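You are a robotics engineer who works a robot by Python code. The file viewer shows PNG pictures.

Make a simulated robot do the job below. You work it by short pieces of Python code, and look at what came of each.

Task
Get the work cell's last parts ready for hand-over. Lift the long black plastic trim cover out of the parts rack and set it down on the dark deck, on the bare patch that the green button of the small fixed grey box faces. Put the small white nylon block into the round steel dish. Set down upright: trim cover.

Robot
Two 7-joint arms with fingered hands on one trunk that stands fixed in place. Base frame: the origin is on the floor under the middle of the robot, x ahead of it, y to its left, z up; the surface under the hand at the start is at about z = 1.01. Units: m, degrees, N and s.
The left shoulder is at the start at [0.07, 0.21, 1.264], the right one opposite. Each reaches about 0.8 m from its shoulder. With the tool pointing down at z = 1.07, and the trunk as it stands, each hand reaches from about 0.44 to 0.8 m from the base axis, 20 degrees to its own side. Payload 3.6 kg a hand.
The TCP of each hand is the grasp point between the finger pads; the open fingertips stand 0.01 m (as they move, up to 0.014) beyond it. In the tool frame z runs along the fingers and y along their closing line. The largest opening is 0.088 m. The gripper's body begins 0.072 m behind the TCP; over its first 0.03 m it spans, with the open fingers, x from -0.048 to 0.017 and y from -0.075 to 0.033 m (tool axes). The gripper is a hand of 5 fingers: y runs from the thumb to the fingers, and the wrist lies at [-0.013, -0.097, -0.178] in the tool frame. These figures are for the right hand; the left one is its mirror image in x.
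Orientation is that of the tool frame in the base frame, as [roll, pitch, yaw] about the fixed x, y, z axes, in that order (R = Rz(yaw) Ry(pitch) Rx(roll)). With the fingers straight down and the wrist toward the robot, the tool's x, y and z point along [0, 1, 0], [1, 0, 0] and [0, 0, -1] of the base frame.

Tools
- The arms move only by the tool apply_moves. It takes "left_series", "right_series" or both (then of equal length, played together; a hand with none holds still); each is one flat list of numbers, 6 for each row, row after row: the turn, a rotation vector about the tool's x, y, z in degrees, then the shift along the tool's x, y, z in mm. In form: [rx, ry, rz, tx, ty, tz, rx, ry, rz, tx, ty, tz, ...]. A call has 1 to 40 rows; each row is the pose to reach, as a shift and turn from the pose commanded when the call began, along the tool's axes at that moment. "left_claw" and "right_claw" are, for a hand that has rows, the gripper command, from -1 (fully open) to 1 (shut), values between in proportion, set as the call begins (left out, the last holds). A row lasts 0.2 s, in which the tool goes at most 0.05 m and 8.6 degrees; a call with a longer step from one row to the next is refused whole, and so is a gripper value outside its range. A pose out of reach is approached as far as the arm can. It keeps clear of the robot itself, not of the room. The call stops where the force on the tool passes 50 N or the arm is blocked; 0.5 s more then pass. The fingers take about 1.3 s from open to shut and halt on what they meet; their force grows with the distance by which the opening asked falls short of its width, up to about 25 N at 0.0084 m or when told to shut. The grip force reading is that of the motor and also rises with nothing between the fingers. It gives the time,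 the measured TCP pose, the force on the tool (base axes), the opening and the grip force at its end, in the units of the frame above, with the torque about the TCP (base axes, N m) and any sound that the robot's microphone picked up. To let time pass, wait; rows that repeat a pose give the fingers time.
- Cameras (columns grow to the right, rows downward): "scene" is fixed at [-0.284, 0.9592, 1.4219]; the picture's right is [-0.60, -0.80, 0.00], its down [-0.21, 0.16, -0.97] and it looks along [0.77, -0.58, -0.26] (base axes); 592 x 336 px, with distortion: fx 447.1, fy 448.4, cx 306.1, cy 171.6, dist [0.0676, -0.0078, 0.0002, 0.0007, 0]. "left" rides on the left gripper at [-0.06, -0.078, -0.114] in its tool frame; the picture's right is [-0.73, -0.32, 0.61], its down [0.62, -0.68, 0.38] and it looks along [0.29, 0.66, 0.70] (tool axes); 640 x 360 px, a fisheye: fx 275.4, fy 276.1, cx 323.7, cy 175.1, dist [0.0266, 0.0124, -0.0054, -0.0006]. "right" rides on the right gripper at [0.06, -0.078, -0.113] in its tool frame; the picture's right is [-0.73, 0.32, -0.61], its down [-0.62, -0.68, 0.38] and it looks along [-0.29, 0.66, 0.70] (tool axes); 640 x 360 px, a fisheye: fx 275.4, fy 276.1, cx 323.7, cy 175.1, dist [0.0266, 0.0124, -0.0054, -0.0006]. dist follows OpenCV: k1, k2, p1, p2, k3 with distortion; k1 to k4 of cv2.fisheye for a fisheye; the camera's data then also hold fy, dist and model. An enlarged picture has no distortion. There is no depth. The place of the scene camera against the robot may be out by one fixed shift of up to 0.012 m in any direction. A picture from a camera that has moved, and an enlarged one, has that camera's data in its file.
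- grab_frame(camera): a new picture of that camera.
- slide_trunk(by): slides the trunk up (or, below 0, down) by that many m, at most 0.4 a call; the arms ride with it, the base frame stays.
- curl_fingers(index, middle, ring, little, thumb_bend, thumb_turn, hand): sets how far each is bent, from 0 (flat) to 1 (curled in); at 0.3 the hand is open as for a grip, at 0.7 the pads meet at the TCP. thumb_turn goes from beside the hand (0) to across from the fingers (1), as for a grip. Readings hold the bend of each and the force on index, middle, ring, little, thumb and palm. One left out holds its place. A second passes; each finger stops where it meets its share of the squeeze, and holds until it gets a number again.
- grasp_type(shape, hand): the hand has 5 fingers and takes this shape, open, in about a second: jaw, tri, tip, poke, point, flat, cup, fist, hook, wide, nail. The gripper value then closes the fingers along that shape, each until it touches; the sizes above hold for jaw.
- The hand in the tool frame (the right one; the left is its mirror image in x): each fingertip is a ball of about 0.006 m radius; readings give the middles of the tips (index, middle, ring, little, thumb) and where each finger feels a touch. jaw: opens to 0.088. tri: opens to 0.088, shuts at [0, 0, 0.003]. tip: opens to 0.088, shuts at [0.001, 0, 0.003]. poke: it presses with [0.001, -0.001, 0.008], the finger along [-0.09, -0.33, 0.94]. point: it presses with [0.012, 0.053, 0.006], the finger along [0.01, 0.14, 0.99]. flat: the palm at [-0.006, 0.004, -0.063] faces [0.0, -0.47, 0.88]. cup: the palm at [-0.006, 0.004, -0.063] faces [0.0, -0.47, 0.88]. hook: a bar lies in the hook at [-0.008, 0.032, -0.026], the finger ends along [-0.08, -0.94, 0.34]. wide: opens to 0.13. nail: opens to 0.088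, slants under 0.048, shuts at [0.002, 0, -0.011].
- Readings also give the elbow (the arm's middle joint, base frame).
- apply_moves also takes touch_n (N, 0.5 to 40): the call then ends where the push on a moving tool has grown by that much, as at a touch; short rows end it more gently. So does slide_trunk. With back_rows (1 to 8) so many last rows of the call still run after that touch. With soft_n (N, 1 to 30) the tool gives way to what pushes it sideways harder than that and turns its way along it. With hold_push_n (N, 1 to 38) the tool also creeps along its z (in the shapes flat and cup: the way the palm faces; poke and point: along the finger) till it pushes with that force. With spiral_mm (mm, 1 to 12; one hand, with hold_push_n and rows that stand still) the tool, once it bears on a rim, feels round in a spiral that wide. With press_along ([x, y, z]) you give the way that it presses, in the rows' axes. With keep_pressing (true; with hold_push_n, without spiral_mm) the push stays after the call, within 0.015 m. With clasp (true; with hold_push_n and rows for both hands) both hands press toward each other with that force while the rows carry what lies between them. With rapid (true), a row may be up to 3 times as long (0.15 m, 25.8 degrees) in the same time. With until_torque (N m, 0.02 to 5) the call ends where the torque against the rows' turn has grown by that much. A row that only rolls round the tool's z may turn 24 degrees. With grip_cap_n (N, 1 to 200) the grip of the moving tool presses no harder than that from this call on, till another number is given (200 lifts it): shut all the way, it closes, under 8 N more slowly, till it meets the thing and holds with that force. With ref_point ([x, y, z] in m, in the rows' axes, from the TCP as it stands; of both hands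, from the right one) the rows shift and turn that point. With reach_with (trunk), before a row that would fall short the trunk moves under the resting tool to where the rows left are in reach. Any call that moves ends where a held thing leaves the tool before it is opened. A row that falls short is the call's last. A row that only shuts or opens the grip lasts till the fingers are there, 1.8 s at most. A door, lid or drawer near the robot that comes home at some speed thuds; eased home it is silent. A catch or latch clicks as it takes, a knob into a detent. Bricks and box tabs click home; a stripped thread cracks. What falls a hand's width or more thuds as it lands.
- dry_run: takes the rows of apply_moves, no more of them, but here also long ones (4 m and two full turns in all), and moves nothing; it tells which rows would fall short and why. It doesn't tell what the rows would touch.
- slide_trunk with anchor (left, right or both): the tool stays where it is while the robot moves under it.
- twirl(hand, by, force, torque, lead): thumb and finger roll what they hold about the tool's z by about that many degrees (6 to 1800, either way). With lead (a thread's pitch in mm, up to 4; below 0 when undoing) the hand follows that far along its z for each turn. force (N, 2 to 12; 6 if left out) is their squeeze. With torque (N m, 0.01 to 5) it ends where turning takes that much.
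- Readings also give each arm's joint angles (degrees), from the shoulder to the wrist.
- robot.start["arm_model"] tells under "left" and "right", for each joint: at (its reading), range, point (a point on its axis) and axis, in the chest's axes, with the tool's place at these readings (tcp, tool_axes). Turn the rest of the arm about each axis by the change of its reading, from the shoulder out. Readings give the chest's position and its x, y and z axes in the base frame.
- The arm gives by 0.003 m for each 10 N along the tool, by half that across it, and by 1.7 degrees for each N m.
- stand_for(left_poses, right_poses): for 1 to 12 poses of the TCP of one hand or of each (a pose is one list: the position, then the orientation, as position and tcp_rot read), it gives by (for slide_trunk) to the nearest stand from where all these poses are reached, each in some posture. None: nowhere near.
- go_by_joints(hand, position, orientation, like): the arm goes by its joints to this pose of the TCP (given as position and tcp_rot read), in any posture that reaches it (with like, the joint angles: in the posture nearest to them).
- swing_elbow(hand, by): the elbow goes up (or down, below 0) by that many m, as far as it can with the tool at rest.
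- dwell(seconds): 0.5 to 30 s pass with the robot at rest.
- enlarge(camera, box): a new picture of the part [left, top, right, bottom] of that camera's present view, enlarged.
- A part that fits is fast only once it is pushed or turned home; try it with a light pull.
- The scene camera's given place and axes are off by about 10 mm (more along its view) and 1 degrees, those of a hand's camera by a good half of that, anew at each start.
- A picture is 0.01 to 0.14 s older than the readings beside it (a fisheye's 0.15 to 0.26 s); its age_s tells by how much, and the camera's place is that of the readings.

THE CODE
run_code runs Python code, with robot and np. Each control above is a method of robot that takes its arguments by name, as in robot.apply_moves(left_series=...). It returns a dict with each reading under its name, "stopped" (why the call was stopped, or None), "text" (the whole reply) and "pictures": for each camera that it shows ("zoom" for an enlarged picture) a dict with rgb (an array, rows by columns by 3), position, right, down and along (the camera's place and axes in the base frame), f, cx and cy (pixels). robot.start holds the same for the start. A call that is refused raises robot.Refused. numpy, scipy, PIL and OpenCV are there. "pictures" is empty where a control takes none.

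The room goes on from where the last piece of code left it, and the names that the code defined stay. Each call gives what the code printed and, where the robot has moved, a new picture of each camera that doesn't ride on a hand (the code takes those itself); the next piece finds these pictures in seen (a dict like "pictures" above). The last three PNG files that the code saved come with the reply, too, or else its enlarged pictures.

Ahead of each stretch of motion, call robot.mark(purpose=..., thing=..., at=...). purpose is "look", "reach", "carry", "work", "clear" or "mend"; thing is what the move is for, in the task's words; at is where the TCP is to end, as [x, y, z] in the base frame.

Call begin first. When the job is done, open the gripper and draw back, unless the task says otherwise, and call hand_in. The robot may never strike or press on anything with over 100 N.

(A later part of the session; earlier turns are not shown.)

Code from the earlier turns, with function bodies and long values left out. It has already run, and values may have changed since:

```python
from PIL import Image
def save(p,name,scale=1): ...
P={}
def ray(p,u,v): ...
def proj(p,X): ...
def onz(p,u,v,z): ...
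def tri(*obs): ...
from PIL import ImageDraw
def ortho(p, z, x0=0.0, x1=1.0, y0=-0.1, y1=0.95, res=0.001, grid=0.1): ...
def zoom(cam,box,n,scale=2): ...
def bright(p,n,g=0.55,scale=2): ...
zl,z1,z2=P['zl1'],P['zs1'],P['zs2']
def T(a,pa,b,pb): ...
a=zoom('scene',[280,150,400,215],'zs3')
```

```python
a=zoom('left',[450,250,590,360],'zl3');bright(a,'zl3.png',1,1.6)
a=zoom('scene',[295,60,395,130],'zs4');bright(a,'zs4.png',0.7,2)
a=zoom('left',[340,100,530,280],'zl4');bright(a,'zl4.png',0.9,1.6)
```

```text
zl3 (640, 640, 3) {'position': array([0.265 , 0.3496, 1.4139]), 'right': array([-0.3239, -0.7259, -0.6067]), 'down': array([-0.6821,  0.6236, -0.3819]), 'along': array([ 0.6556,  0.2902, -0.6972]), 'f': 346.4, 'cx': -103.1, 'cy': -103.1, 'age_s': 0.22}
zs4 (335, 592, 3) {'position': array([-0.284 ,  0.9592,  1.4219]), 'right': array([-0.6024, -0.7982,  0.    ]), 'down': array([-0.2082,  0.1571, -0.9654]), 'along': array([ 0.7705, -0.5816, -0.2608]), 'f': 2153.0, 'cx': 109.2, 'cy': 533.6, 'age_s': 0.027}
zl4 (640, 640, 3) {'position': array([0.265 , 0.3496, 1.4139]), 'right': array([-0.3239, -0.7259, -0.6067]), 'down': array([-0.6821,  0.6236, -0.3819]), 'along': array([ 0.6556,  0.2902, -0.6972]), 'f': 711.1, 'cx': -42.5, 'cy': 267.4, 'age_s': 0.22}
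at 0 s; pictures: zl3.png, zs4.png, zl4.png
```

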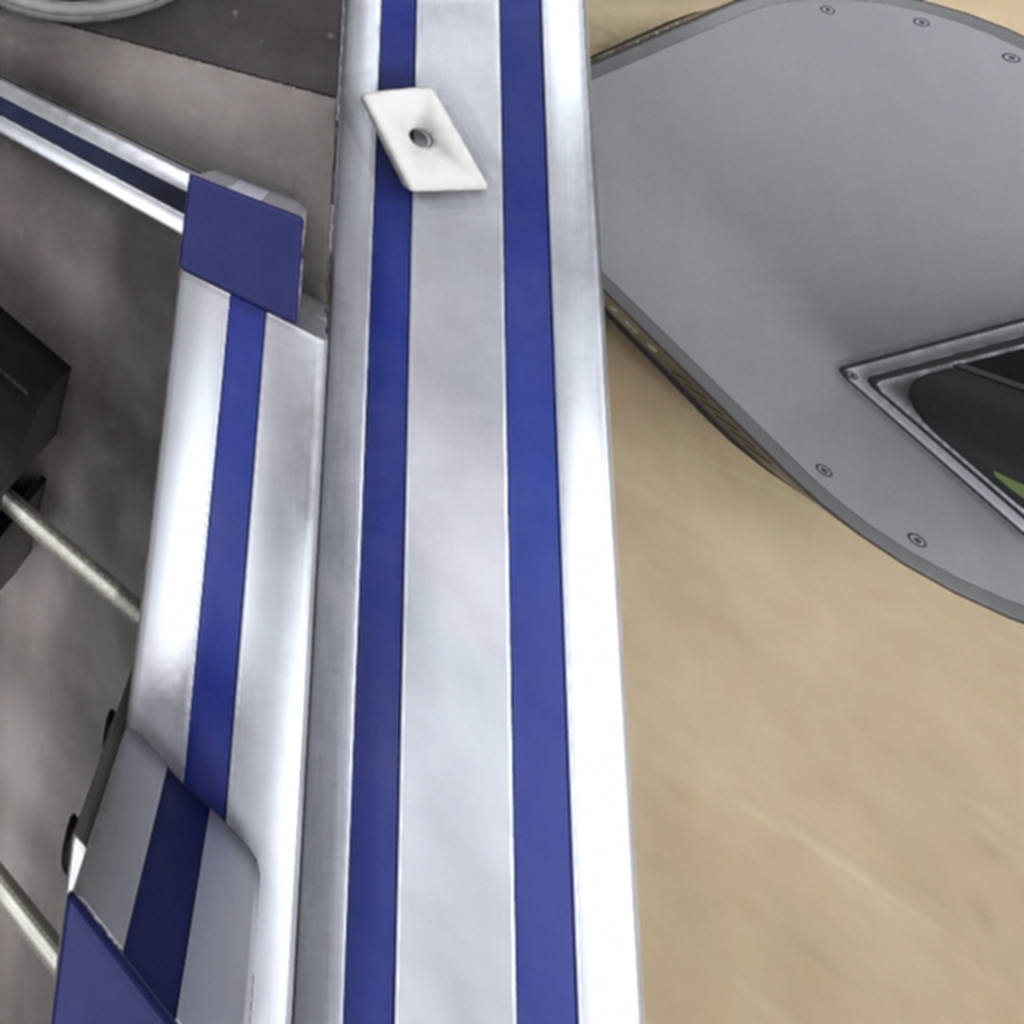

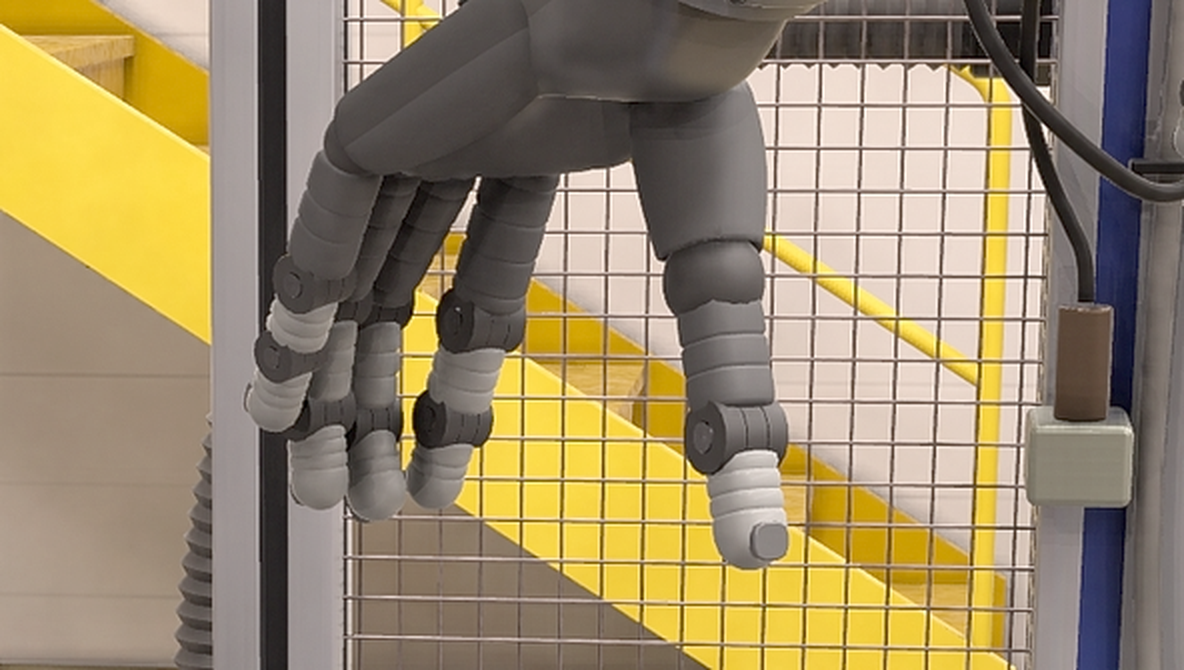

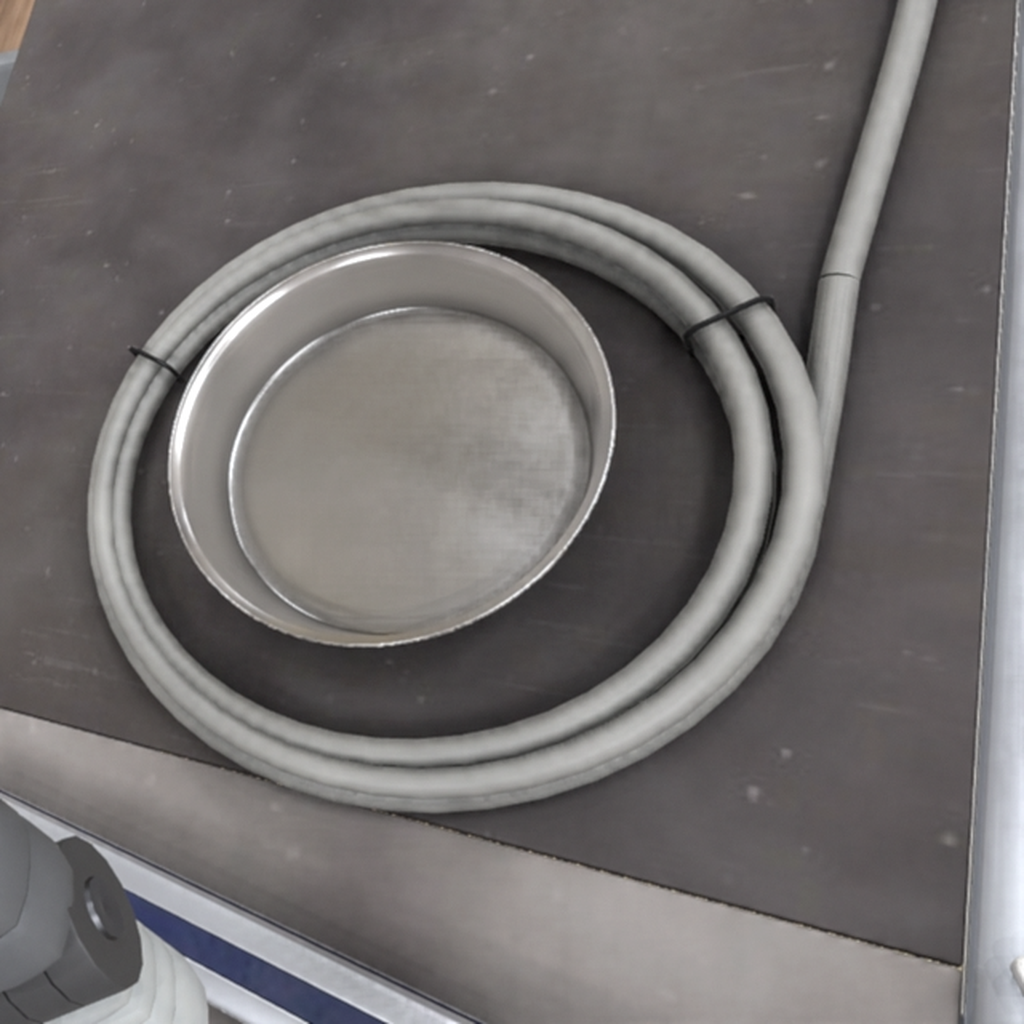

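```python
from scipy.spatial.transform import Rotation as Rot
from scipy.optimize import least_squares
def RT(rpy): return Rot.from_euler('xyz',rpy,degrees=True).as_matrix()
st=robot.start
Rl0=RT(st['left_tcp_rot']);pl0=np.array(st['left_position'])
tips=[pl0+Rl0@np.array(t) for t in st['left_fingertips']]
for k in ['zc','zb','zd','zs1','zs2','zs3','zs4','scene0']: P[k]['cam']='scene'
for k in ['zl1','zl2','zl3','zl4','left0']: P[k]['cam']='left'
for k in ['zr2','right0']: P[k]['cam']='right'
SC={'zc':1,'zb':1,'zd':1,'zs1':2,'zs2':2,'zs3':2,'zs4':2,'scene0':2,'zl1':2,'zl2':1.6,'zl3':1.6,'zl4':1.6,'left0':2,'zr2':1.6,'right0':2}
CAL={c:np.zeros(6) for c in ['scene','left','right']}
def corr(p,cal=None):
    c=(cal or CAL)[p['cam']]
    M=np.stack([p['right'],p['down'],p['along']],1).astype(float)
    U,_,Vt=np.linalg.svd(M);M=U@Vt
    M2=M@Rot.from_rotvec(c[:3]).as_matrix()
    q=dict(p);q['position']=np.array(p['position'])+M@c[3:];q['right'],q['down'],q['along']=M2.T
    return q
def px(k,u,v): s=SC[k]; return (u+0.5)/s-0.5,(v+0.5)/s-0.5
OBS={'TL':[('zs3',151,228),('zl2',114,590),('zr2',485,255)],
'BL':[('zs3',151,342),('zl2',144,643),('zr2',458,311)],
'TR':[('zs3',466,240),('zl2',324,517),('zr2',530,467)],
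'BR':[('zs3',465,354),('zl2',348,582),('zr2',499,515)],
'btn':[('zs3',283,298),('zl2',209,601),('zr2',465,369)],
'spot':[('zs3',998,436),('zl2',821,520),('zr2',494,916)],
'hole':[('zs2',1117,122),('zl3',421,138)],
'cap1':[('zs2',867,6),('zl3',190,174)],'cap2':[('zs2',1003,10),('zl3',303,218)],
'scr1':[('zd',95,101),('zr2',470,104)],
'scr2':[('zs1',786,34),('right0',240.5,76.5),('left0',670,256)],
'shfar':[('zs1',338,262),('zl1',243,913)],'s1sh':[('zs1',723,378),('zl1',572,1215)],
'tab1':[('zs1',730,139),('zl1',560,605)],'tab2':[('zs1',833,144),('zl1',648,685)],
}
KNOWN=[('zs4',745,540,tips[4]),('zs4',377,492,tips[1]),('zs4',318,482,tips[2]),('zs4',436,482,tips[0]),('zs4',275,405,tips[3])]
def tri2(obs,cal=None): return tri(*[(corr(P[k],cal),)+px(k,u,v) for k,u,v in obs])
def BA(extra=None):
    names=list(OBS);X0=np.concatenate([tri2(OBS[n])[0] for n in names])
    def f(x):
        cal={'scene':x[:6],'left':x[6:12],'right':x[12:18]};X=x[18:].reshape(-1,3);r=[]
        C={k:corr(P[k],cal) for k in SC}
        def res(k,u,v,Xp,s):
            o,d=ray(C[k],*px(k,u,v));w=Xp-o;w=w/np.linalg.norm(w);return np.cross(d,w)/s
        for n,Xp in zip(names,X):
            for k,u,v in OBS[n]: r+=list(res(k,u,v,Xp,0.0015 if k not in('left0','right0') else 0.003))
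        for k,u,v,Xp in KNOWN: r+=list(res(k,u,v,Xp,0.003))
        r+=list(x[:3]/np.radians(0.7))+list(x[3:6]/0.009)
        for o in(6,12): r+=list(x[o:o+3]/np.radians(0.45))+list(x[o+3:o+6]/0.004)
        D=dict(zip(names,X))
        r+=[(D['spot'][2]-D['scr1'][2])/0.001,(D['spot'][2]-D['scr2'][2])/0.001,(D['spot'][2]-1.01)/0.006,(D['TL'][2]-D['TR'][2])/0.001,(D['cap1'][2]-D['cap2'][2])/0.001]
        if extra: r+=extra(D)
        return np.array(r)
    s=least_squares(f,np.concatenate([CAL['scene'],CAL['left'],CAL['right'],X0]),loss='soft_l1',x_scale=0.01)
    x=s.x;CAL.update({'scene':x[:6],'left':x[6:12],'right':x[12:18]})
    for c in CAL: print(c,np.degrees(CAL[c][:3]),CAL[c][3:])
    for n in names: print(n,tri2(OBS[n]))
    print('cost',s.cost)
BA()
for k,u,v,Xp in KNOWN: print(proj(corr(P[k]),Xp)*2,(u,v))
a=zoom('left',[330,300,480,360],'zl5');bright(a,'zl5.png',0.55,1.6);a['cam']='left';SC['zl5']=1.6
```

```text
scene [-0.2043 -0.8969 -0.0597] [0.0055 0.0086 0.0027]
left [-0.2051 -0.0707 -0.0852] [-0.0028 -0.0022 -0.0008]
right [-0.5213  0.0184  0.3602] [ 0.0002  0.0023 -0.0015]
TL (array([0.783 , 0.2146, 1.0564]), [0.0003, 0.0005, 0.0003])
BL (array([0.7834, 0.2145, 1.0202]), [0.0001, 0.0002, 0.0001])
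TR (array([0.7141, 0.1467, 1.0567]), [0.0002, 0.0002, 0.0002])
BR (array([0.7137, 0.1468, 1.0208]), [0.0003, 0.0003, 0.0001])
btn (array([0.7465, 0.1912, 1.0392]), [0.0005, 0.001, 0.0007])
spot (array([0.5811, 0.0542, 1.0113]), [0.0005, 0.0006, 0.0005])
hole (array([0.2516, 0.3163, 1.0324]), [0.0002, 0.0002])
cap1 (array([0.2742, 0.4025, 1.0848]), [0.0, 0.0])
cap2 (array([0.2465, 0.3747, 1.0859]), [0.0002, 0.0002])
scr1 (array([0.8946, 0.2835, 1.011 ]), [0.0001, 0.0001])
scr2 (array([0.7333, 0.4464, 1.0108]), [0.001, 0.0012, 0.0021])
shfar (array([0.3708, 0.7818, 1.1111]), [0.0009, 0.0009])
s1sh (array([0.2789, 0.6988, 1.0855]), [0.0001, 0.0001])
tab1 (array([0.3921, 0.64  , 1.1108]), [0.0004, 0.0004])
tab2 (array([0.3624, 0.6152, 1.1127]), [0.0003, 0.0003])
cost 6.500001883470052
[[749.9562 533.7552]] (745, 540)
[[373.0628 491.4316]] (377, 492)
[[321.5981 482.8718]] (318, 482)
[[433.199  478.0072]] (436, 482)
[[274.9524 408.1687]] (275, 405)
zl5 (640, 640, 3) {'position': array([0.265 , 0.3496, 1.4139]), 'right': array([-0.3239, -0.7259, -0.6067]), 'down': array([-0.6821,  0.6236, -0.3819]), 'along': array([ 0.6556,  0.2902, -0.6972]), 'f': 885.9, 'cx': -21.9, 'cy': -284.6, 'age_s': 0.22}
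at 0 s; pictures: zl5.png
```

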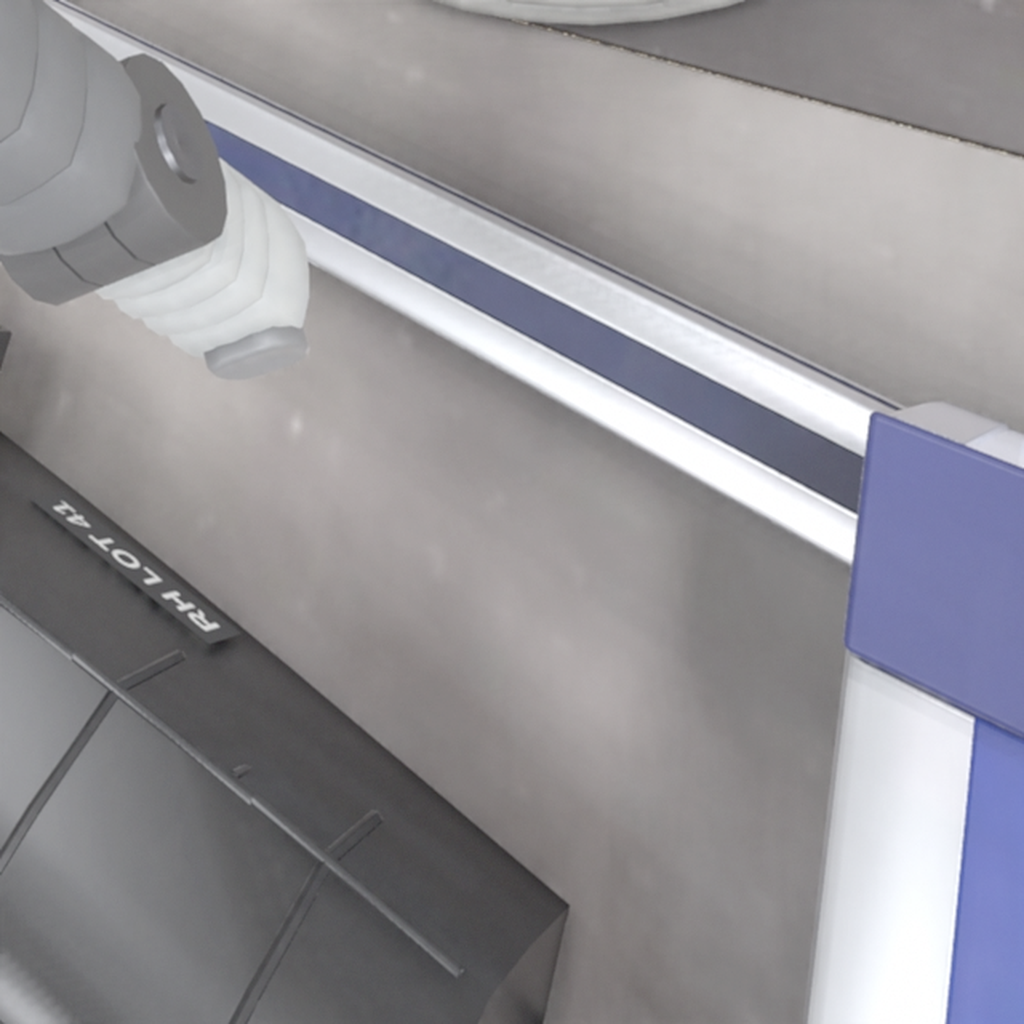

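```python
ang=np.radians(44.7)
V=np.array([np.cos(ang),np.sin(ang),0]);U=np.array([np.sin(ang),-np.cos(ang),0]);Z=np.array([0,0,1.])
def cell(X): X=np.array(X);return np.array([X@U,X@V,X[2]]).round(4)
def base(u,v,z): return u*U+v*V+z*Z
def oz(k,u,v,z): return onz(corr(P[k]),*px(k,u,v),z)
def onplane(k,u,v,n,c):
    o,d=ray(corr(P[k]),*px(k,u,v));return o+d*(c-o@n)/(d@n)
for n in OBS: print(n,cell(tri2(OBS[n])[0]))
for n,o in [('apex far',[('zs1',408,81),('zl1',175,745)]),('s1 ridge',[('zs1',780,193),('zl1',523,1030)]),('s2 ridge',[('zs1',990,255),('zl1',780,1255)]),
 ('near far-side bottom',[('zs2',640,450),('zl5',567,905)]),('cord in',[('zs2',607,335),('zl3',5,502)])]:
    X,e=tri2(o);print(n,cell(X),e)
for z in [1.0,1.005,1.01]:
    print('z',z)
    print(' far scene-side bottom',cell(oz('zs1',362,559,z)))
    print(' near scene-side bottom',cell(oz('zs2',578,642,z)))
    print(' near deck-side bottom',cell(oz('zl5',567,905,z)),cell(oz('zs2',640,450,z)))
    print(' far deck-side bottom',cell(oz('zl1',615,543,z)))
    print(' mid deck-side bottom',cell(oz('zl1',1000,838,z)))
print('far deck shoulder',cell(oz('zl1',372,548,1.111)))
print('s1 deck shoulder',cell(oz('zl1',712,783,1.0855)))
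```

```text
TL [0.3982 0.7075 1.0564]
BL [0.3986 0.7077 1.0202]
TR [0.398  0.6108 1.0567]
BR [0.3977 0.6106 1.0208]
btn [0.3892 0.6651 1.0392]
spot [0.3702 0.4512 1.0113]
hole [-0.0479  0.4013  1.0324]
cap1 [-0.0932  0.478   1.0848]
cap2 [-0.0929  0.4388  1.0859]
scr1 [0.4277 0.8353 1.011 ]
scr2 [0.1985 0.8352 1.0108]
shfar [-0.2949  0.8135  1.1111]
s1sh [-0.3005  0.6898  1.0855]
tab1 [-0.1791  0.7289  1.1108]
tab2 [-0.1824  0.6903  1.1127]
apex far [-0.2471  0.8111  1.1533] [0.0, 0.0]
s1 ridge [-0.2525  0.6861  1.1252] [0.0005, 0.0005]
s2 ridge [-0.2571  0.6174  1.1107] [0.0002, 0.0002]
near far-side bottom [-0.2191  0.531   1.0095] [0.0003, 0.0003]
cord in [-0.2625  0.5357  1.0665] [0.0007, 0.0007]
z 1.0
 far scene-side bottom [-0.2835  0.8235  1.    ]
 near scene-side bottom [-0.2902  0.5381  1.    ]
 near deck-side bottom [-0.2228  0.5335  1.    ] [-0.2037  0.5322  1.    ]
 far deck-side bottom [-0.1943  0.8187  1.    ]
 mid deck-side bottom [-0.2082  0.648   1.    ]
z 1.005
 far scene-side bottom [-0.2908  0.8192  1.005 ]
 near scene-side bottom [-0.2973  0.5372  1.005 ]
 near deck-side bottom [-0.2208  0.5323  1.005 ] [-0.2119  0.5314  1.005 ]
 far deck-side bottom [-0.1927  0.8142  1.005 ]
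 mid deck-side bottom [-0.2065  0.6454  1.005 ]
z 1.01
 far scene-side bottom [-0.298   0.8149  1.01  ]
 near scene-side bottom [-0.3045  0.5364  1.01  ]
 near deck-side bottom [-0.2189  0.5311  1.01  ] [-0.2201  0.5306  1.01  ]
 far deck-side bottom [-0.1911  0.8096  1.01  ]
 mid deck-side bottom [-0.2047  0.6429  1.01  ]
far deck shoulder [-0.1955  0.8112  1.111 ]
s1 deck shoulder [-0.2038  0.6842  1.0855]
at 0 s; pictures: none, as the robot has not moved
```

```python
def line_from(obsA,obsB):
    # two image lines -> 3d line
    pl=[]
    for k,(a,b) in (obsA,obsB):
        c=corr(P[k]);o,d1=ray(c,*px(k,*a));_,d2=ray(c,*px(k,*b));n=np.cross(d1,d2);n/=np.linalg.norm(n);pl.append((n,n@o))
    out=[]
    for v in [0.5,0.6,0.65,0.7,0.82,1.0]:
        X=np.linalg.solve(np.array([pl[0][0],pl[1][0],V]),np.array([pl[0][1],pl[1][1],v]));out.append(cell(X))
    return np.array(out)
print('cord2\n',line_from(('zs1',((0,298),(1184,617))),('zl1',((0,942),(262,1278)))))
o1=tri2([('zs2',607,335),('zl3',5,502)])[0]
print('cord1\n',line_from(('zs1',((0,102),(355,190))),('zl1',((68,510),(240,652)))))
print('cord1 near\n',line_from(('zs2',((607,335),(820,386))),('zl3',((5,502),(137,612)))))
print('rail top stripe\n',line_from(('zs2',((130,93),(826,170))),('zl5',((215,143),(858,483)))))
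# block top corners
for n,o in [('a',[('zs2',1050,104),('zl3',363,96)]),('b',[('zs2',1120,96),('zl3',432,88)]),('c',[('zs2',1183,150),('zl3',487,189)]),('d',[('zs2',1112,160),('zl3',410,191)])]:
    X,e=tri2(o);print(n,X,e,oz(*o[1],1.0324))
print('block bottom',oz('zs2',1111,220,1.01))
# dish rim
def circ(pts):
    pts=np.array(pts)[:,:2];A=np.c_[2*pts,np.ones(len(pts))];s=np.linalg.lstsq(A,(pts**2).sum(1),rcond=None)[0];return s[:2],np.sqrt(s[2]+s[:2]@s[:2])
rimL=[(168,470),(250,305),(410,241),(560,297),(615,420),(545,575),(370,646),(230,600)]
rimS=[(195,200),(300,164),(404,203),(300,240),(240,231),(360,233)]
for z in [1.045,1.05,1.055,1.06]:
    print(z,circ([oz('zl4',u,v,z) for u,v in rimL]),circ([oz('zd',u,v,z) for u,v in rimS]))
c,r=circ([oz('zl4',u,v,1.025) for u,v in [(88,520),(200,295),(490,182),(700,245),(824,480),(740,690),(440,812),(200,745)]]);print('coil',c,cell([*c,0]),r)
print('tall post top',cell(oz('zs2',940,88,1.13)),cell(oz('zs2',940,88,1.15)),cell(oz('zs2',940,88,1.17)))
print('post',tri2([('zs2',852,56),('zl3',72,893)]),cell(tri2([('zs2',852,56),('zl3',72,893)])[0]))
```

```text
cord2
 [[-0.3746  0.5     1.0606]
 [-0.368   0.6     1.0761]
 [-0.3648  0.65    1.0838]
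 [-0.3615  0.7     1.0915]
 [-0.3536  0.82    1.11  ]
 [-0.3419  1.      1.1378]]
cord1
 [[-0.259   0.5     1.0579]
 [-0.254   0.6     1.0738]
 [-0.2515  0.65    1.0818]
 [-0.249   0.7     1.0897]
 [-0.2431  0.82    1.1088]
 [-0.2341  1.      1.1375]]
cord1 near
 [[-0.264   0.5     1.0609]
 [-0.2601  0.6     1.0765]
 [-0.2582  0.65    1.0843]
 [-0.2562  0.7     1.0922]
 [-0.2516  0.82    1.1109]
 [-0.2447  1.      1.1391]]
rail top stripe
 [[-0.1097  0.5     1.0401]
 [-0.0993  0.6     1.0398]
 [-0.0941  0.65    1.0396]
 [-0.0889  0.7     1.0395]
 [-0.0765  0.82    1.0391]
 [-0.0578  1.      1.0385]]
a [0.2735 0.322  1.0319] [0.0001, 0.0001] [0.2734 0.322  1.0324]
b [0.2657 0.2982 1.031 ] [0.0003, 0.0003] [0.2655 0.2982 1.0324]
c [0.229  0.3117 1.0303] [0.0001, 0.0001] [0.2291 0.3118 1.0324]
d [0.2371 0.3348 1.0305] [0.0003, 0.0003] [0.2375 0.3351 1.0324]
block bottom [0.2373 0.3329 1.01  ]
1.045 (array([0.4779, 0.3578]), np.float64(0.07601579262501872)) (array([0.4867, 0.3471]), np.float64(0.07697105476454802))
1.05 (array([0.4751, 0.3577]), np.float64(0.07499405082816987)) (array([0.4762, 0.3553]), np.float64(0.07592485851344531))
1.055 (array([0.4723, 0.3576]), np.float64(0.07397230903131663)) (array([0.4656, 0.3636]), np.float64(0.07487866226234306))
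1.06 (array([0.4694, 0.3575]), np.float64(0.07295056723446793)) (array([0.4551, 0.3718]), np.float64(0.07383246601124209))
coil [0.4711 0.3603] [0.0753 0.5883 0.    ] 0.12140584393350047
tall post top [-0.2488  0.4582  1.13  ] [-0.2935  0.4589  1.15  ] [-0.3381  0.4595  1.17  ]
post (array([0.1421, 0.5356, 1.1506]), [0.0007, 0.0007]) [-0.2808  0.4777  1.1506]
at 0 s; pictures: none, as the robot has not moved
```

```python
from scipy.spatial.transform import Slerp
print('clip outer',cell(onplane('zl1',850,605,V,0.688)),cell(onplane('zl1',828,690,V,0.688)),cell(onplane('zl1',808,745,V,0.688)),cell(onplane('zl1',707,750,V,0.688)))
def Rdown(yaw,ty=0,tx=0):
    # tool pointing down, yaw as read; ty raises tool +x ; tx tilts about tool x
    return RT([180,0,yaw])@Rot.from_euler('y',ty,degrees=True).as_matrix()@Rot.from_euler('x',tx,degrees=True).as_matrix()
def rpy(R): return Rot.from_matrix(R).as_euler('xyz',degrees=True)
def rows(p0,R0,poses):
    out=[]
    for p,R in poses:
        out+=list(np.degrees(Rot.from_matrix(R0.T@R).as_rotvec()))+list(1000*R0.T@(np.array(p)-p0))
    return [round(float(x),3) for x in out]
Rg=Rdown(41.1,12);print(Rg,rpy(Rg))
pg=base(-0.254,0.641,1.059)
Rp=Rdown(44.7,12);pp=base(0.285,0.636,1.059)
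print(pg,pp)
poses=[(pg-0.13*Rg[:,2],Rg),(pg,Rg),(pg+0.14*Z,Rg),(pp+0.12*Z,Rp),(pp,Rp),(pp-0.1*Rp[:,2],Rp)]
r=robot.dry_run(left_series=rows(pl0,Rl0,poses));print(r)
pb=np.array([0.2514,0.3168,1.021])
for yaw in [70,-20,160]:
    Rb=Rdown(yaw)
    print(yaw,robot.stand_for(left_poses=[list(pb)+list(rpy(Rb))])['text'])
    r=robot.dry_run(left_series=rows(pl0,Rl0,[(pp-0.1*Rp[:,2],Rp),(pb+0.1*Z,Rb),(pb,Rb)]));print(r['text'])
```

```text
clip outer [-0.1632  0.688   1.0406] [-0.1856  0.688   1.0403] [-0.1996  0.688   1.0429] [-0.1978  0.688   1.0863]
[[ 0.7371  0.6574  0.1567]
 [ 0.643  -0.7536  0.1367]
 [ 0.2079  0.     -0.9781]] [180.  -12.   41.1]
[0.277  0.6314 1.059 ] [0.6525 0.2448 1.059 ]
{'stopped': None, 'text': 'every row is in reach\nleft fingertips at the last pose, as now bent (base frame): [[0.668, 0.191, 1.155], [0.679, 0.2, 1.157], [0.688, 0.209, 1.163], [0.693, 0.217, 1.182], [0.602, 0.264, 1.157]]', 'every row is in reach': '', 'left fingertips at the last pose, as now bent (base frame)': [[0.668, 0.191, 1.155], [0.679, 0.2, 1.157], [0.688, 0.209, 1.163], [0.693, 0.217, 1.182], [0.602, 0.264, 1.157]], 'pictures': {}}
70 by: 0.1
left hand would fall short: row 2, 3 (row 2: joint 4 at its end (1 is at the shoulder); short by 0.109 m and 8.0 degrees; the last pose is in reach with the trunk moved by 0.1 m; with reach_with the robot looks for a place from which the rows are in reach)
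left fingertips at the last pose, as now bent (base frame): [[0.295, 0.294, 1.021], [0.301, 0.307, 1.02], [0.306, 0.32, 1.023], [0.308, 0.333, 1.039], [0.204, 0.333, 1.021]]
-20 by: 0.0
left hand would fall short: row 2, 3 (row 2: joint 6 at its end (1 is at the shoulder); short by 0.084 m and 14.0 degrees; another posture of the arm reaches the last pose; with reach_with the robot looks for a place from which the rows are in reach)
left fingertips at the last pose, as now bent (base frame): [[0.229, 0.272, 1.02], [0.242, 0.266, 1.019], [0.255, 0.261, 1.022], [0.268, 0.258, 1.038], [0.268, 0.363, 1.022]]
160 by: None
left hand would fall short: row 2, 3 (row 2: joint 4 at its end (1 is at the shoulder); short by 0.15 m and 43.0 degrees; no clear posture reaches the last pose from here; with reach_with the robot looks for a place from which the rows are in reach)
left fingertips at the last pose, as now bent (base frame): [[0.272, 0.36, 1.021], [0.26, 0.366, 1.02], [0.246, 0.371, 1.023], [0.233, 0.373, 1.039], [0.234, 0.269, 1.021]]
at 0 s; pictures: scene
```

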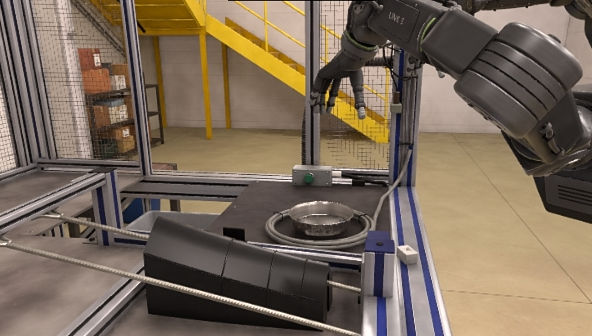

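```python
from scipy.interpolate import PchipInterpolator
CMD={'left':(pl0.copy(),Rl0.copy()),'right':(np.array(st['right_position']),RT(st['right_tcp_rot']))}
LAST={}
def path(p0,R0,way,step=0.035,astep=6.5,nmin=3,blend=0.0):
    # polyline through way points, corners rounded, eased at both ends
    ps=[np.array(p0)]+[np.array(w[0],float) for w in way];Rs=[R0]+[w[1] for w in way]
    rv=[Rot.from_matrix(R0.T@R).as_rotvec() for R in Rs]
    Q=np.c_[np.array(ps),np.array(rv)]
    w=np.array([1/step]*3+[1/np.radians(astep)]*3)
    pts=[Q[0]]
    for i in range(1,len(Q)-1):
        l0=np.linalg.norm(Q[i,:3]-Q[i-1,:3]);l1=np.linalg.norm(Q[i+1,:3]-Q[i,:3])
        b=blend[i-1] if hasattr(blend,'__len__') else blend
        if b>0:
            a=Q[i]+(Q[i-1]-Q[i])*min(b/l0,0.5);c=Q[i]+(Q[i+1]-Q[i])*min(b/l1,0.5)
            for t in np.linspace(0,1,12): pts.append((1-t)**2*a+2*t*(1-t)*Q[i]+t*t*c)
        else: pts.append(Q[i])
    pts.append(Q[-1]);pts=np.array(pts)
    d=np.diff(pts,axis=0)*w;ds=np.maximum(np.linalg.norm(d[:,:3],axis=1),np.linalg.norm(d[:,3:],axis=1))+1e-9
    s=np.r_[0,np.cumsum(ds)];Ltot=s[-1]
    n=max(nmin,int(np.ceil(Ltot))+2)
    vel=np.minimum(1,np.minimum((np.arange(n)+1)/3,(n-np.arange(n))/3));ss=np.cumsum(vel)/vel.sum()*Ltot
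    out=[]
    for x in ss:
        q=np.array([np.interp(x,s,pts[:,j]) for j in range(6)]);out.append((q[:3],R0@Rot.from_rotvec(q[3:]).as_matrix()))
    return out
def show(r,h='left'):
    print('stopped:',r['stopped'],'| t',r.get('clock'))
    for k in ['position','tcp_rot','force','moment','finger_gap','finger_force','finger forces','joint angles','elbow']: print(' ',k,r.get(h+'_'+k))
    print('  cell',cell(r[h+'_position']),'chest',r.get('chest position'))
    ex=[l for l in r['text'].split('\n') if not l.startswith(('left_','right_','clock','chest','trunk'))];print('  ',ex)
def go(h,way,claw=None,step=0.035,astep=6.5,blend=0.0,nmin=3,hold=0,dry=False,**kw):
    p0,R0=CMD[h];ps=path(p0,R0,way,step,astep,nmin,blend);ps+= [ps[-1]]*hold
    a={h+'_series':rows(p0,R0,ps)}
    if dry: return robot.dry_run(**a)['text']
    if claw is not None: a[h+'_claw']=claw
    r=robot.apply_moves(**a,**kw);LAST['r']=r
    pm=np.array(r[h+'_position'])
    if r['stopped'] or np.linalg.norm(pm-ps[-1][0])>0.006: CMD[h]=(pm,RT(r[h+'_tcp_rot']));print('CMD from measured')
    else: CMD[h]=ps[-1]
    show(r,h);return r
def grab(cam,n,g=0.7,scale=2):
    p=robot.grab_frame(camera=cam)['pictures'][cam];p['cam']=cam;P[n]=p;SC[n]=scale;bright(p,n+'.png',g,scale);return p
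def zm(cam,box,n,g=0.7,scale=None):
    p=robot.enlarge(camera=cam,box=box)['pictures']['zoom'];p['cam']=cam;P[n]=p
    scale=scale or (2 if cam=='scene' else 1.6);SC[n]=scale;bright(p,n+'.png',g,scale);return p
pre=pg-0.115*Rg[:,2]
print(go('left',[(pre,Rg)],dry=True))
robot.mark(purpose='reach',thing='long black plastic trim cover',at=[float(x) for x in pg])
r=robot.grasp_type(shape='wide',hand='left');print(r['left_fingertips'],r['left_finger_gap'],r['left_bend'])
r=go('left',[(pre,Rg)])
grab('left','left1',0.6);grab('scene','scene1')
```

```text
every row is in reach
left fingertips at the last pose, as now bent (base frame): [[0.287, 0.575, 1.17], [0.299, 0.583, 1.172], [0.308, 0.592, 1.178], [0.314, 0.599, 1.196], [0.226, 0.652, 1.172]]
[[-0.005, 0.0681, -0.0096], [0.009, 0.0694, -0.0101], [0.0231, 0.0676, -0.0114], [0.0375, 0.0608, -0.0265], [-0.0004, -0.0704, -0.0126]] 0.1264 [0.14, 0.17, 0.15, 0.06, 0.0, 1.0]
stopped: None | t 4.2
  position [0.258, 0.6135, 1.1711]
  tcp_rot [180.0, -11.9, 40.9]
  force [-0.4, 0.1, -0.7]
  moment [0.0, 0.05, -0.02]
  finger_gap 0.1294
  finger_force 0.0
  finger forces [0.0, 0.0, 0.0, 0.1, 0.1, 0.0]
  joint angles [67.5, 121.5, -67.9, 85.9, 137.1, -78.4, -88.8]
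  elbow [-0.0524, 0.4843, 1.3266]
  cell [-0.2546  0.6149  1.1711] chest [0.0013, 0.0026, 1.2644]
   ["left joints allow a turn about the tool's z of: [10.0, -70.0]"]
at 4 s; pictures: scene, left1.png, scene1.png
```

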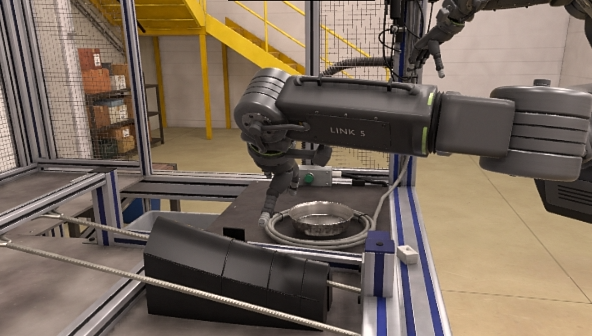

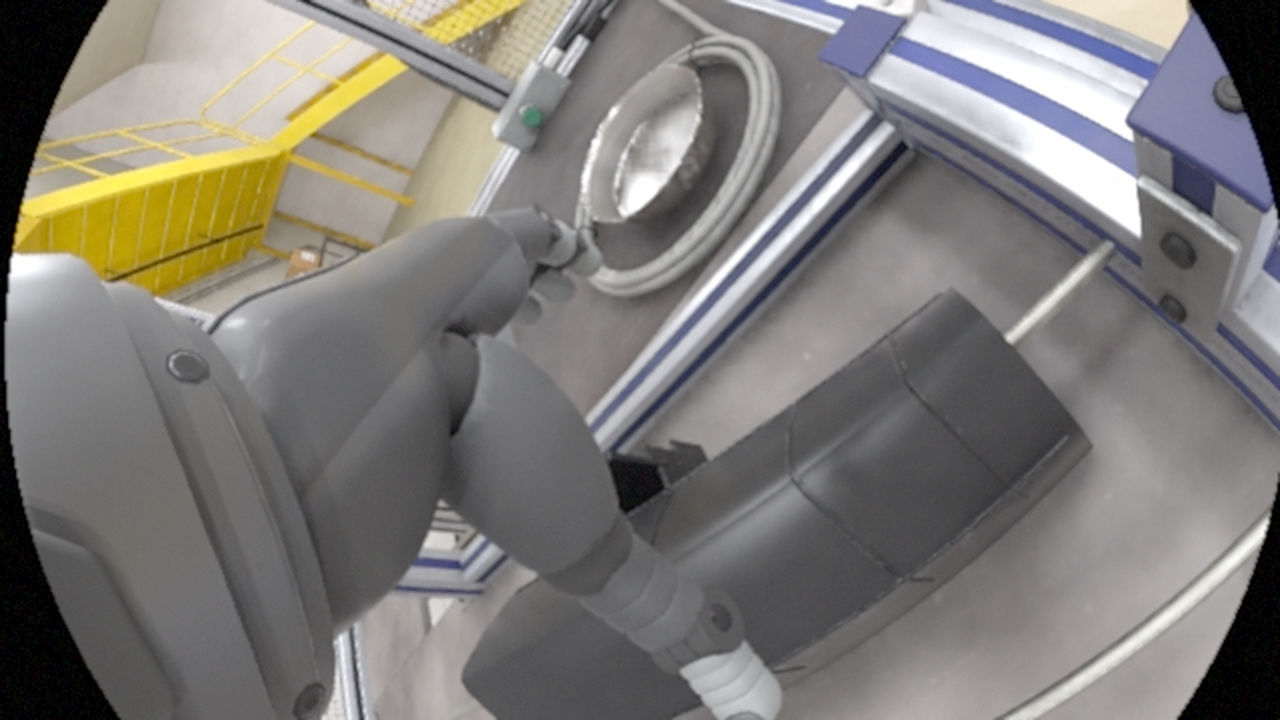

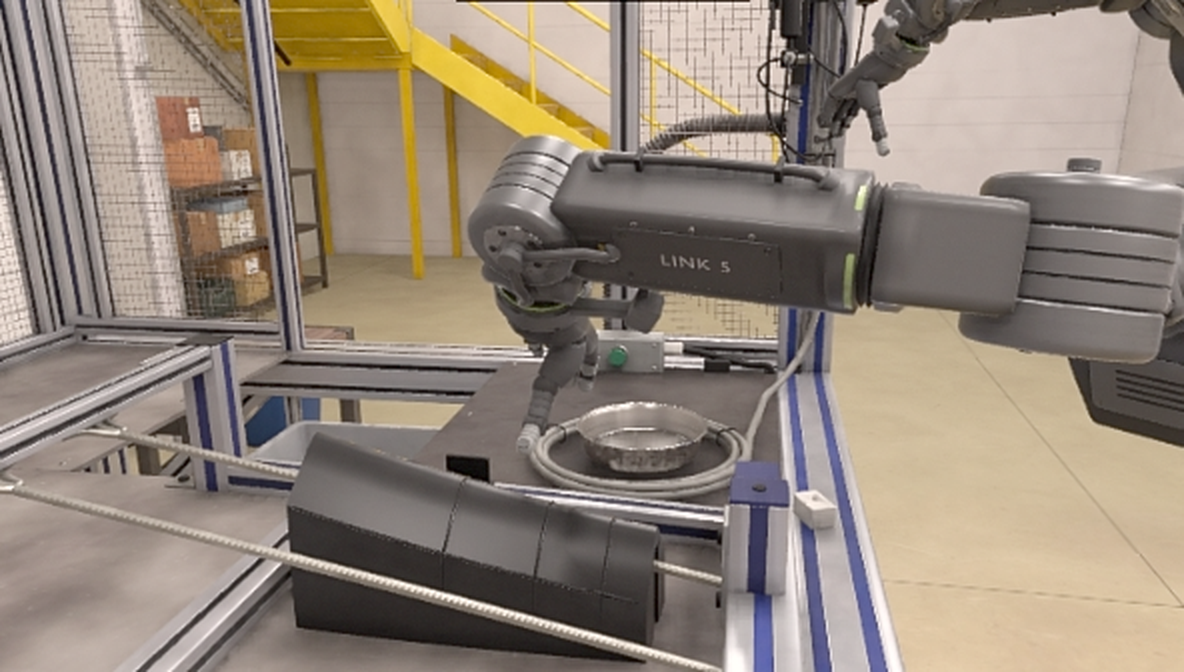

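```python
a=zm('left',[290,130,560,360],'zl6',0.5)
def overlay(k,pts,out=None):
    im=Image.open(k+'.png').convert('RGB');d=ImageDraw.Draw(im);s=SC[k]
    for X in pts:
        u,v=(proj(corr(P[k]),X)[0]+0.5)*s-0.5;d.ellipse([u-3,v-3,u+3,v+3],outline=(255,0,0))
    im.save(out or k+'.png')
pts=[base(-0.3045,0.5364,1.01),base(-0.298,0.815,1.01),base(-0.3005,0.6898,1.0855),base(-0.2525,0.6861,1.1252),base(-0.2571,0.6174,1.1107),base(-0.2471,0.8111,1.1533),base(-0.1824,0.6903,1.1127),base(-0.1632,0.688,1.0406),base(-0.2625,0.5357,1.0665)]
overlay('zl6',pts)
a=zm('scene',[200,130,360,300],'zs5',0.6)
```

```text
at 4 s; pictures: zl6.png, zs5.png
```

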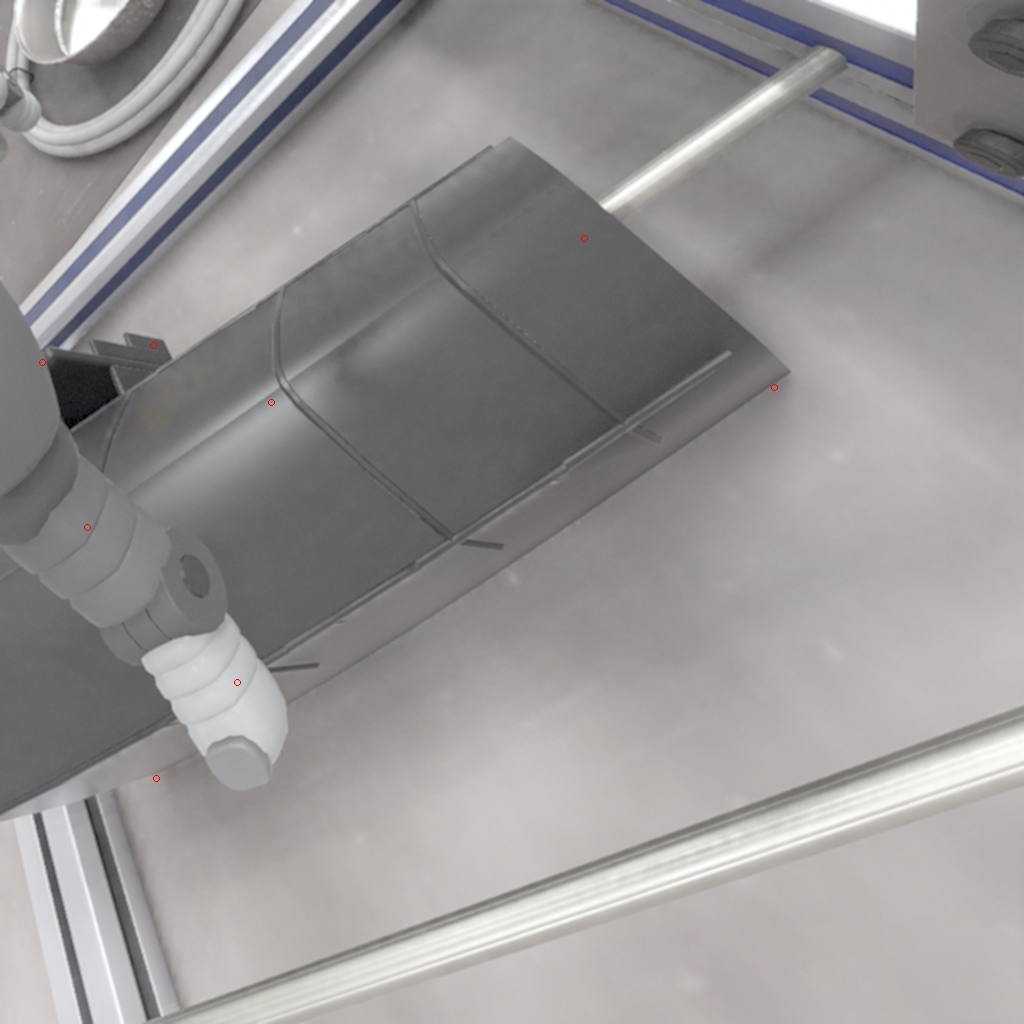

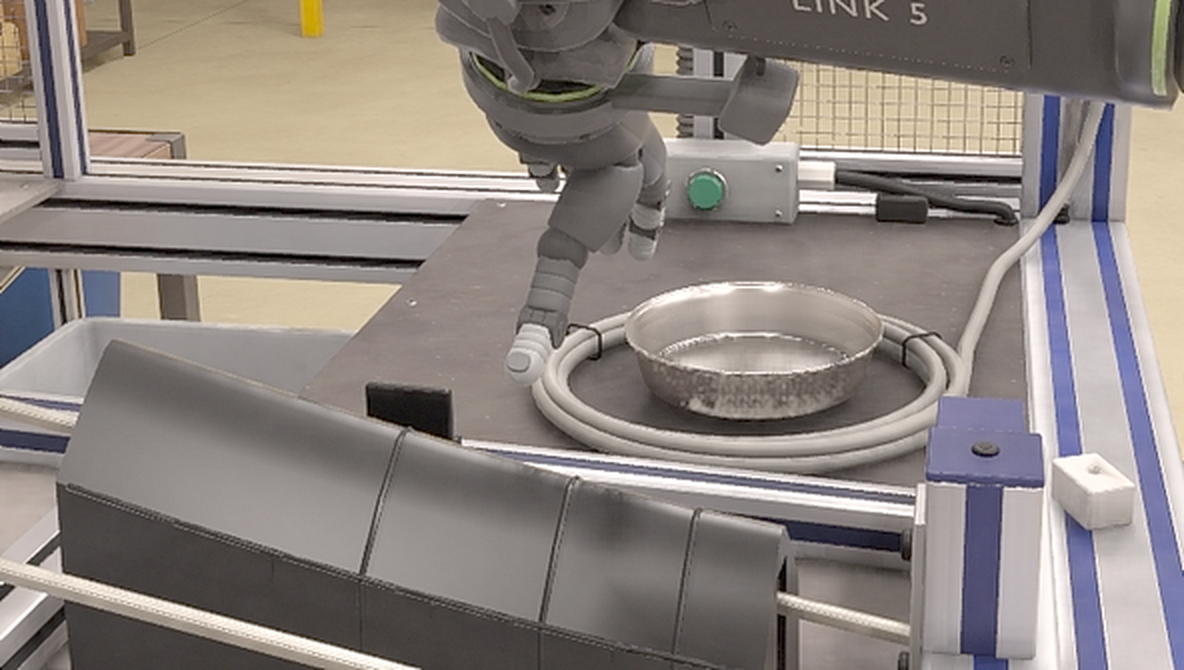

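```python
OBS.update({'nb':[('zl6',790,372),('zs2',578,642)],
's2sh':[('zl6',453,540),('zs2',226,372)],'s3sh':[('zl6',624,426),('zs2',437,424)],'esh':[('zl6',730,353),('zs2',557,454)],
's2d':[('zl6',285,287),('zl5',115,688)],'s3d':[('zl6',414,201),('zl5',326,860)],'ed':[('zl6',494,147),('zl5',460,972)],'s1d':[('zl6',125,394),('zl1',712,783)]})
OBS['tab2'].append(('zl6',50,351));OBS['btn'].append(('left1',532,117))
r=LAST['r'];Rl=RT(r['left_tcp_rot']);pl=np.array(r['left_position'])
tp=[pl+Rl@np.array(t) for t in r['left_fingertips']]
KNOWN+=[('zs5',524,368,tp[4]),('zs5',643,247,tp[0])]
BA(lambda D:[(D['nb'][2]-D['spot'][2])/0.002])
for n in ['nb','esh','s3sh','s2sh','s1sh','shfar','ed','s3d','s2d','s1d','tab1','tab2','btn','hole']: print(n,cell(tri2(OBS[n])[0]), (Rg.T@(tri2(OBS[n])[0]-pg)))
for k,u,v,Xp in KNOWN: print(proj(corr(P[k]),Xp)*2,(u,v))
```

```text
scene [-0.2721 -1.0352 -0.1682] [0.0077 0.0079 0.0031]
left [-0.216   0.0313 -0.2576] [-0.005   0.0035 -0.0018]
right [-0.4297 -0.2631  0.2281] [-0.002   0.0019 -0.0035]
TL (array([0.7783, 0.2194, 1.0572]), [0.0003, 0.0006, 0.0003])
BL (array([0.7784, 0.2193, 1.0213]), [0.0001, 0.0002, 0.0001])
TR (array([0.71  , 0.1514, 1.0575]), [0.0002, 0.0003, 0.0002])
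BR (array([0.7094, 0.1515, 1.0219]), [0.0003, 0.0004, 0.0001])
btn (array([0.7421, 0.196 , 1.0404]), [0.0005, 0.0008, 0.0009, 0.0009])
spot (array([0.5776, 0.0587, 1.0125]), [0.0004, 0.0008, 0.0005])
hole (array([0.2479, 0.3203, 1.035 ]), [0.0001, 0.0001])
cap1 (array([0.2701, 0.406 , 1.087 ]), [0.0001, 0.0001])
cap2 (array([0.2427, 0.3784, 1.0882]), [0.0002, 0.0002])
scr1 (array([0.8887, 0.2884, 1.012 ]), [0.0003, 0.0003])
scr2 (array([0.7273, 0.4502, 1.0122]), [0.0011, 0.0008, 0.0018])
shfar (array([0.3655, 0.7825, 1.1123]), [0.0012, 0.0012])
s1sh (array([0.2745, 0.6998, 1.0872]), [0.0002, 0.0002])
tab1 (array([0.3869, 0.6419, 1.1123]), [0.0002, 0.0002])
tab2 (array([0.3575, 0.6169, 1.1144]), [0.0004, 0.0003, 0.0004])
nb (array([0.1643, 0.5947, 1.012 ]), [0.0, 0.0])
s2sh (array([0.2254, 0.651 , 1.0725]), [0.0003, 0.0003])
s3sh (array([0.1903, 0.6159, 1.0635]), [0.0, 0.0])
esh (array([0.1709, 0.596 , 1.0581]), [0.0, 0.0])
s2d (array([0.2837, 0.5837, 1.0734]), [0.0005, 0.0005])
s3d (array([0.2438, 0.5535, 1.0646]), [0.0002, 0.0002])
ed (array([0.2217, 0.537 , 1.0603]), [0.0, 0.0])
s1d (array([0.3385, 0.6277, 1.089 ]), [0.0012, 0.0012])
cost 13.827963284784328
nb [-0.3071  0.5351  1.012 ] [-0.1164 -0.0464  0.0233]
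esh [-0.3034  0.5407  1.0581] [-0.1011 -0.043  -0.0206]
s3sh [-0.3039  0.5685  1.0635] [-0.0729 -0.0453 -0.0201]
s2sh [-0.3042  0.6181  1.0725] [-0.0226 -0.0486 -0.0186]
s1sh [-0.3043  0.6874  1.0872] [ 0.048  -0.0531 -0.0186]
shfar [-0.2991  0.8102  1.1123] [ 0.1735 -0.0556 -0.0176]
ed [-0.2258  0.5353  1.0603] [-0.1012  0.0348 -0.0228]
s3d [-0.2219  0.5626  1.0646] [-0.0734  0.0369 -0.0213]
s2d [-0.2153  0.6122  1.0734] [-0.0227  0.0404 -0.0196]
s1d [-0.2081  0.6821  1.089 ] [ 0.0492  0.0433 -0.0202]
tab1 [-0.1841  0.7265  1.1123] [ 0.0989  0.0644 -0.0335]
tab2 [-0.187   0.688   1.1144] [ 0.0615  0.0639 -0.0436]
btn [0.3827 0.6653 1.0404] [0.059  0.6339 0.0316]
hole [-0.0533  0.4015  1.035 ] [-0.2265  0.2153 -0.0236]
[[750.0571 532.9145]] (745, 540)
[[373.8831 489.662 ]] (377, 492)
[[322.288  481.0494]] (318, 482)
[[434.1683 476.2971]] (436, 482)
[[275.5977 406.2664]] (275, 405)
[[522.3448 367.5027]] (524, 368)
[[638.3347 248.5062]] (643, 247)
at 4 s; pictures: none, as the robot has not moved
```

```python
pg2=pg+Rg@np.array([0.004,-0.0045,0.0])
robot.mark(purpose='reach',thing='long black plastic trim cover',at=[float(x) for x in pg2])
r=go('left',[(pg2-0.07*Rg[:,2],Rg),(pg2,Rg)],step=0.018,blend=0.02)
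grab('left','left2',0.55);zm('scene',[170,170,380,336],'zs6',0.55)
```

```text
stopped: None | t 6.5
  position [0.2757, 0.6347, 1.064]
  tcp_rot [180.0, -11.9, 40.9]
  force [0.7, 0.4, -0.5]
  moment [0.01, 0.01, -0.02]
  finger_gap 0.1294
  finger_force 0.2
  finger forces [0.0, 0.0, 0.0, 0.0, 0.0, 0.0]
  joint angles [71.8, 114.4, -87.0, 80.0, 138.9, -67.5, -100.4]
  elbow [-0.0267, 0.5033, 1.2959]
  cell [-0.2572  0.6424  1.064 ] chest [0.0024, 0.0039, 1.2653]
   ["left joints allow a turn about the tool's z of: [20.0, -110.0]"]
at 7 s; pictures: scene, left2.png, zs6.png
```

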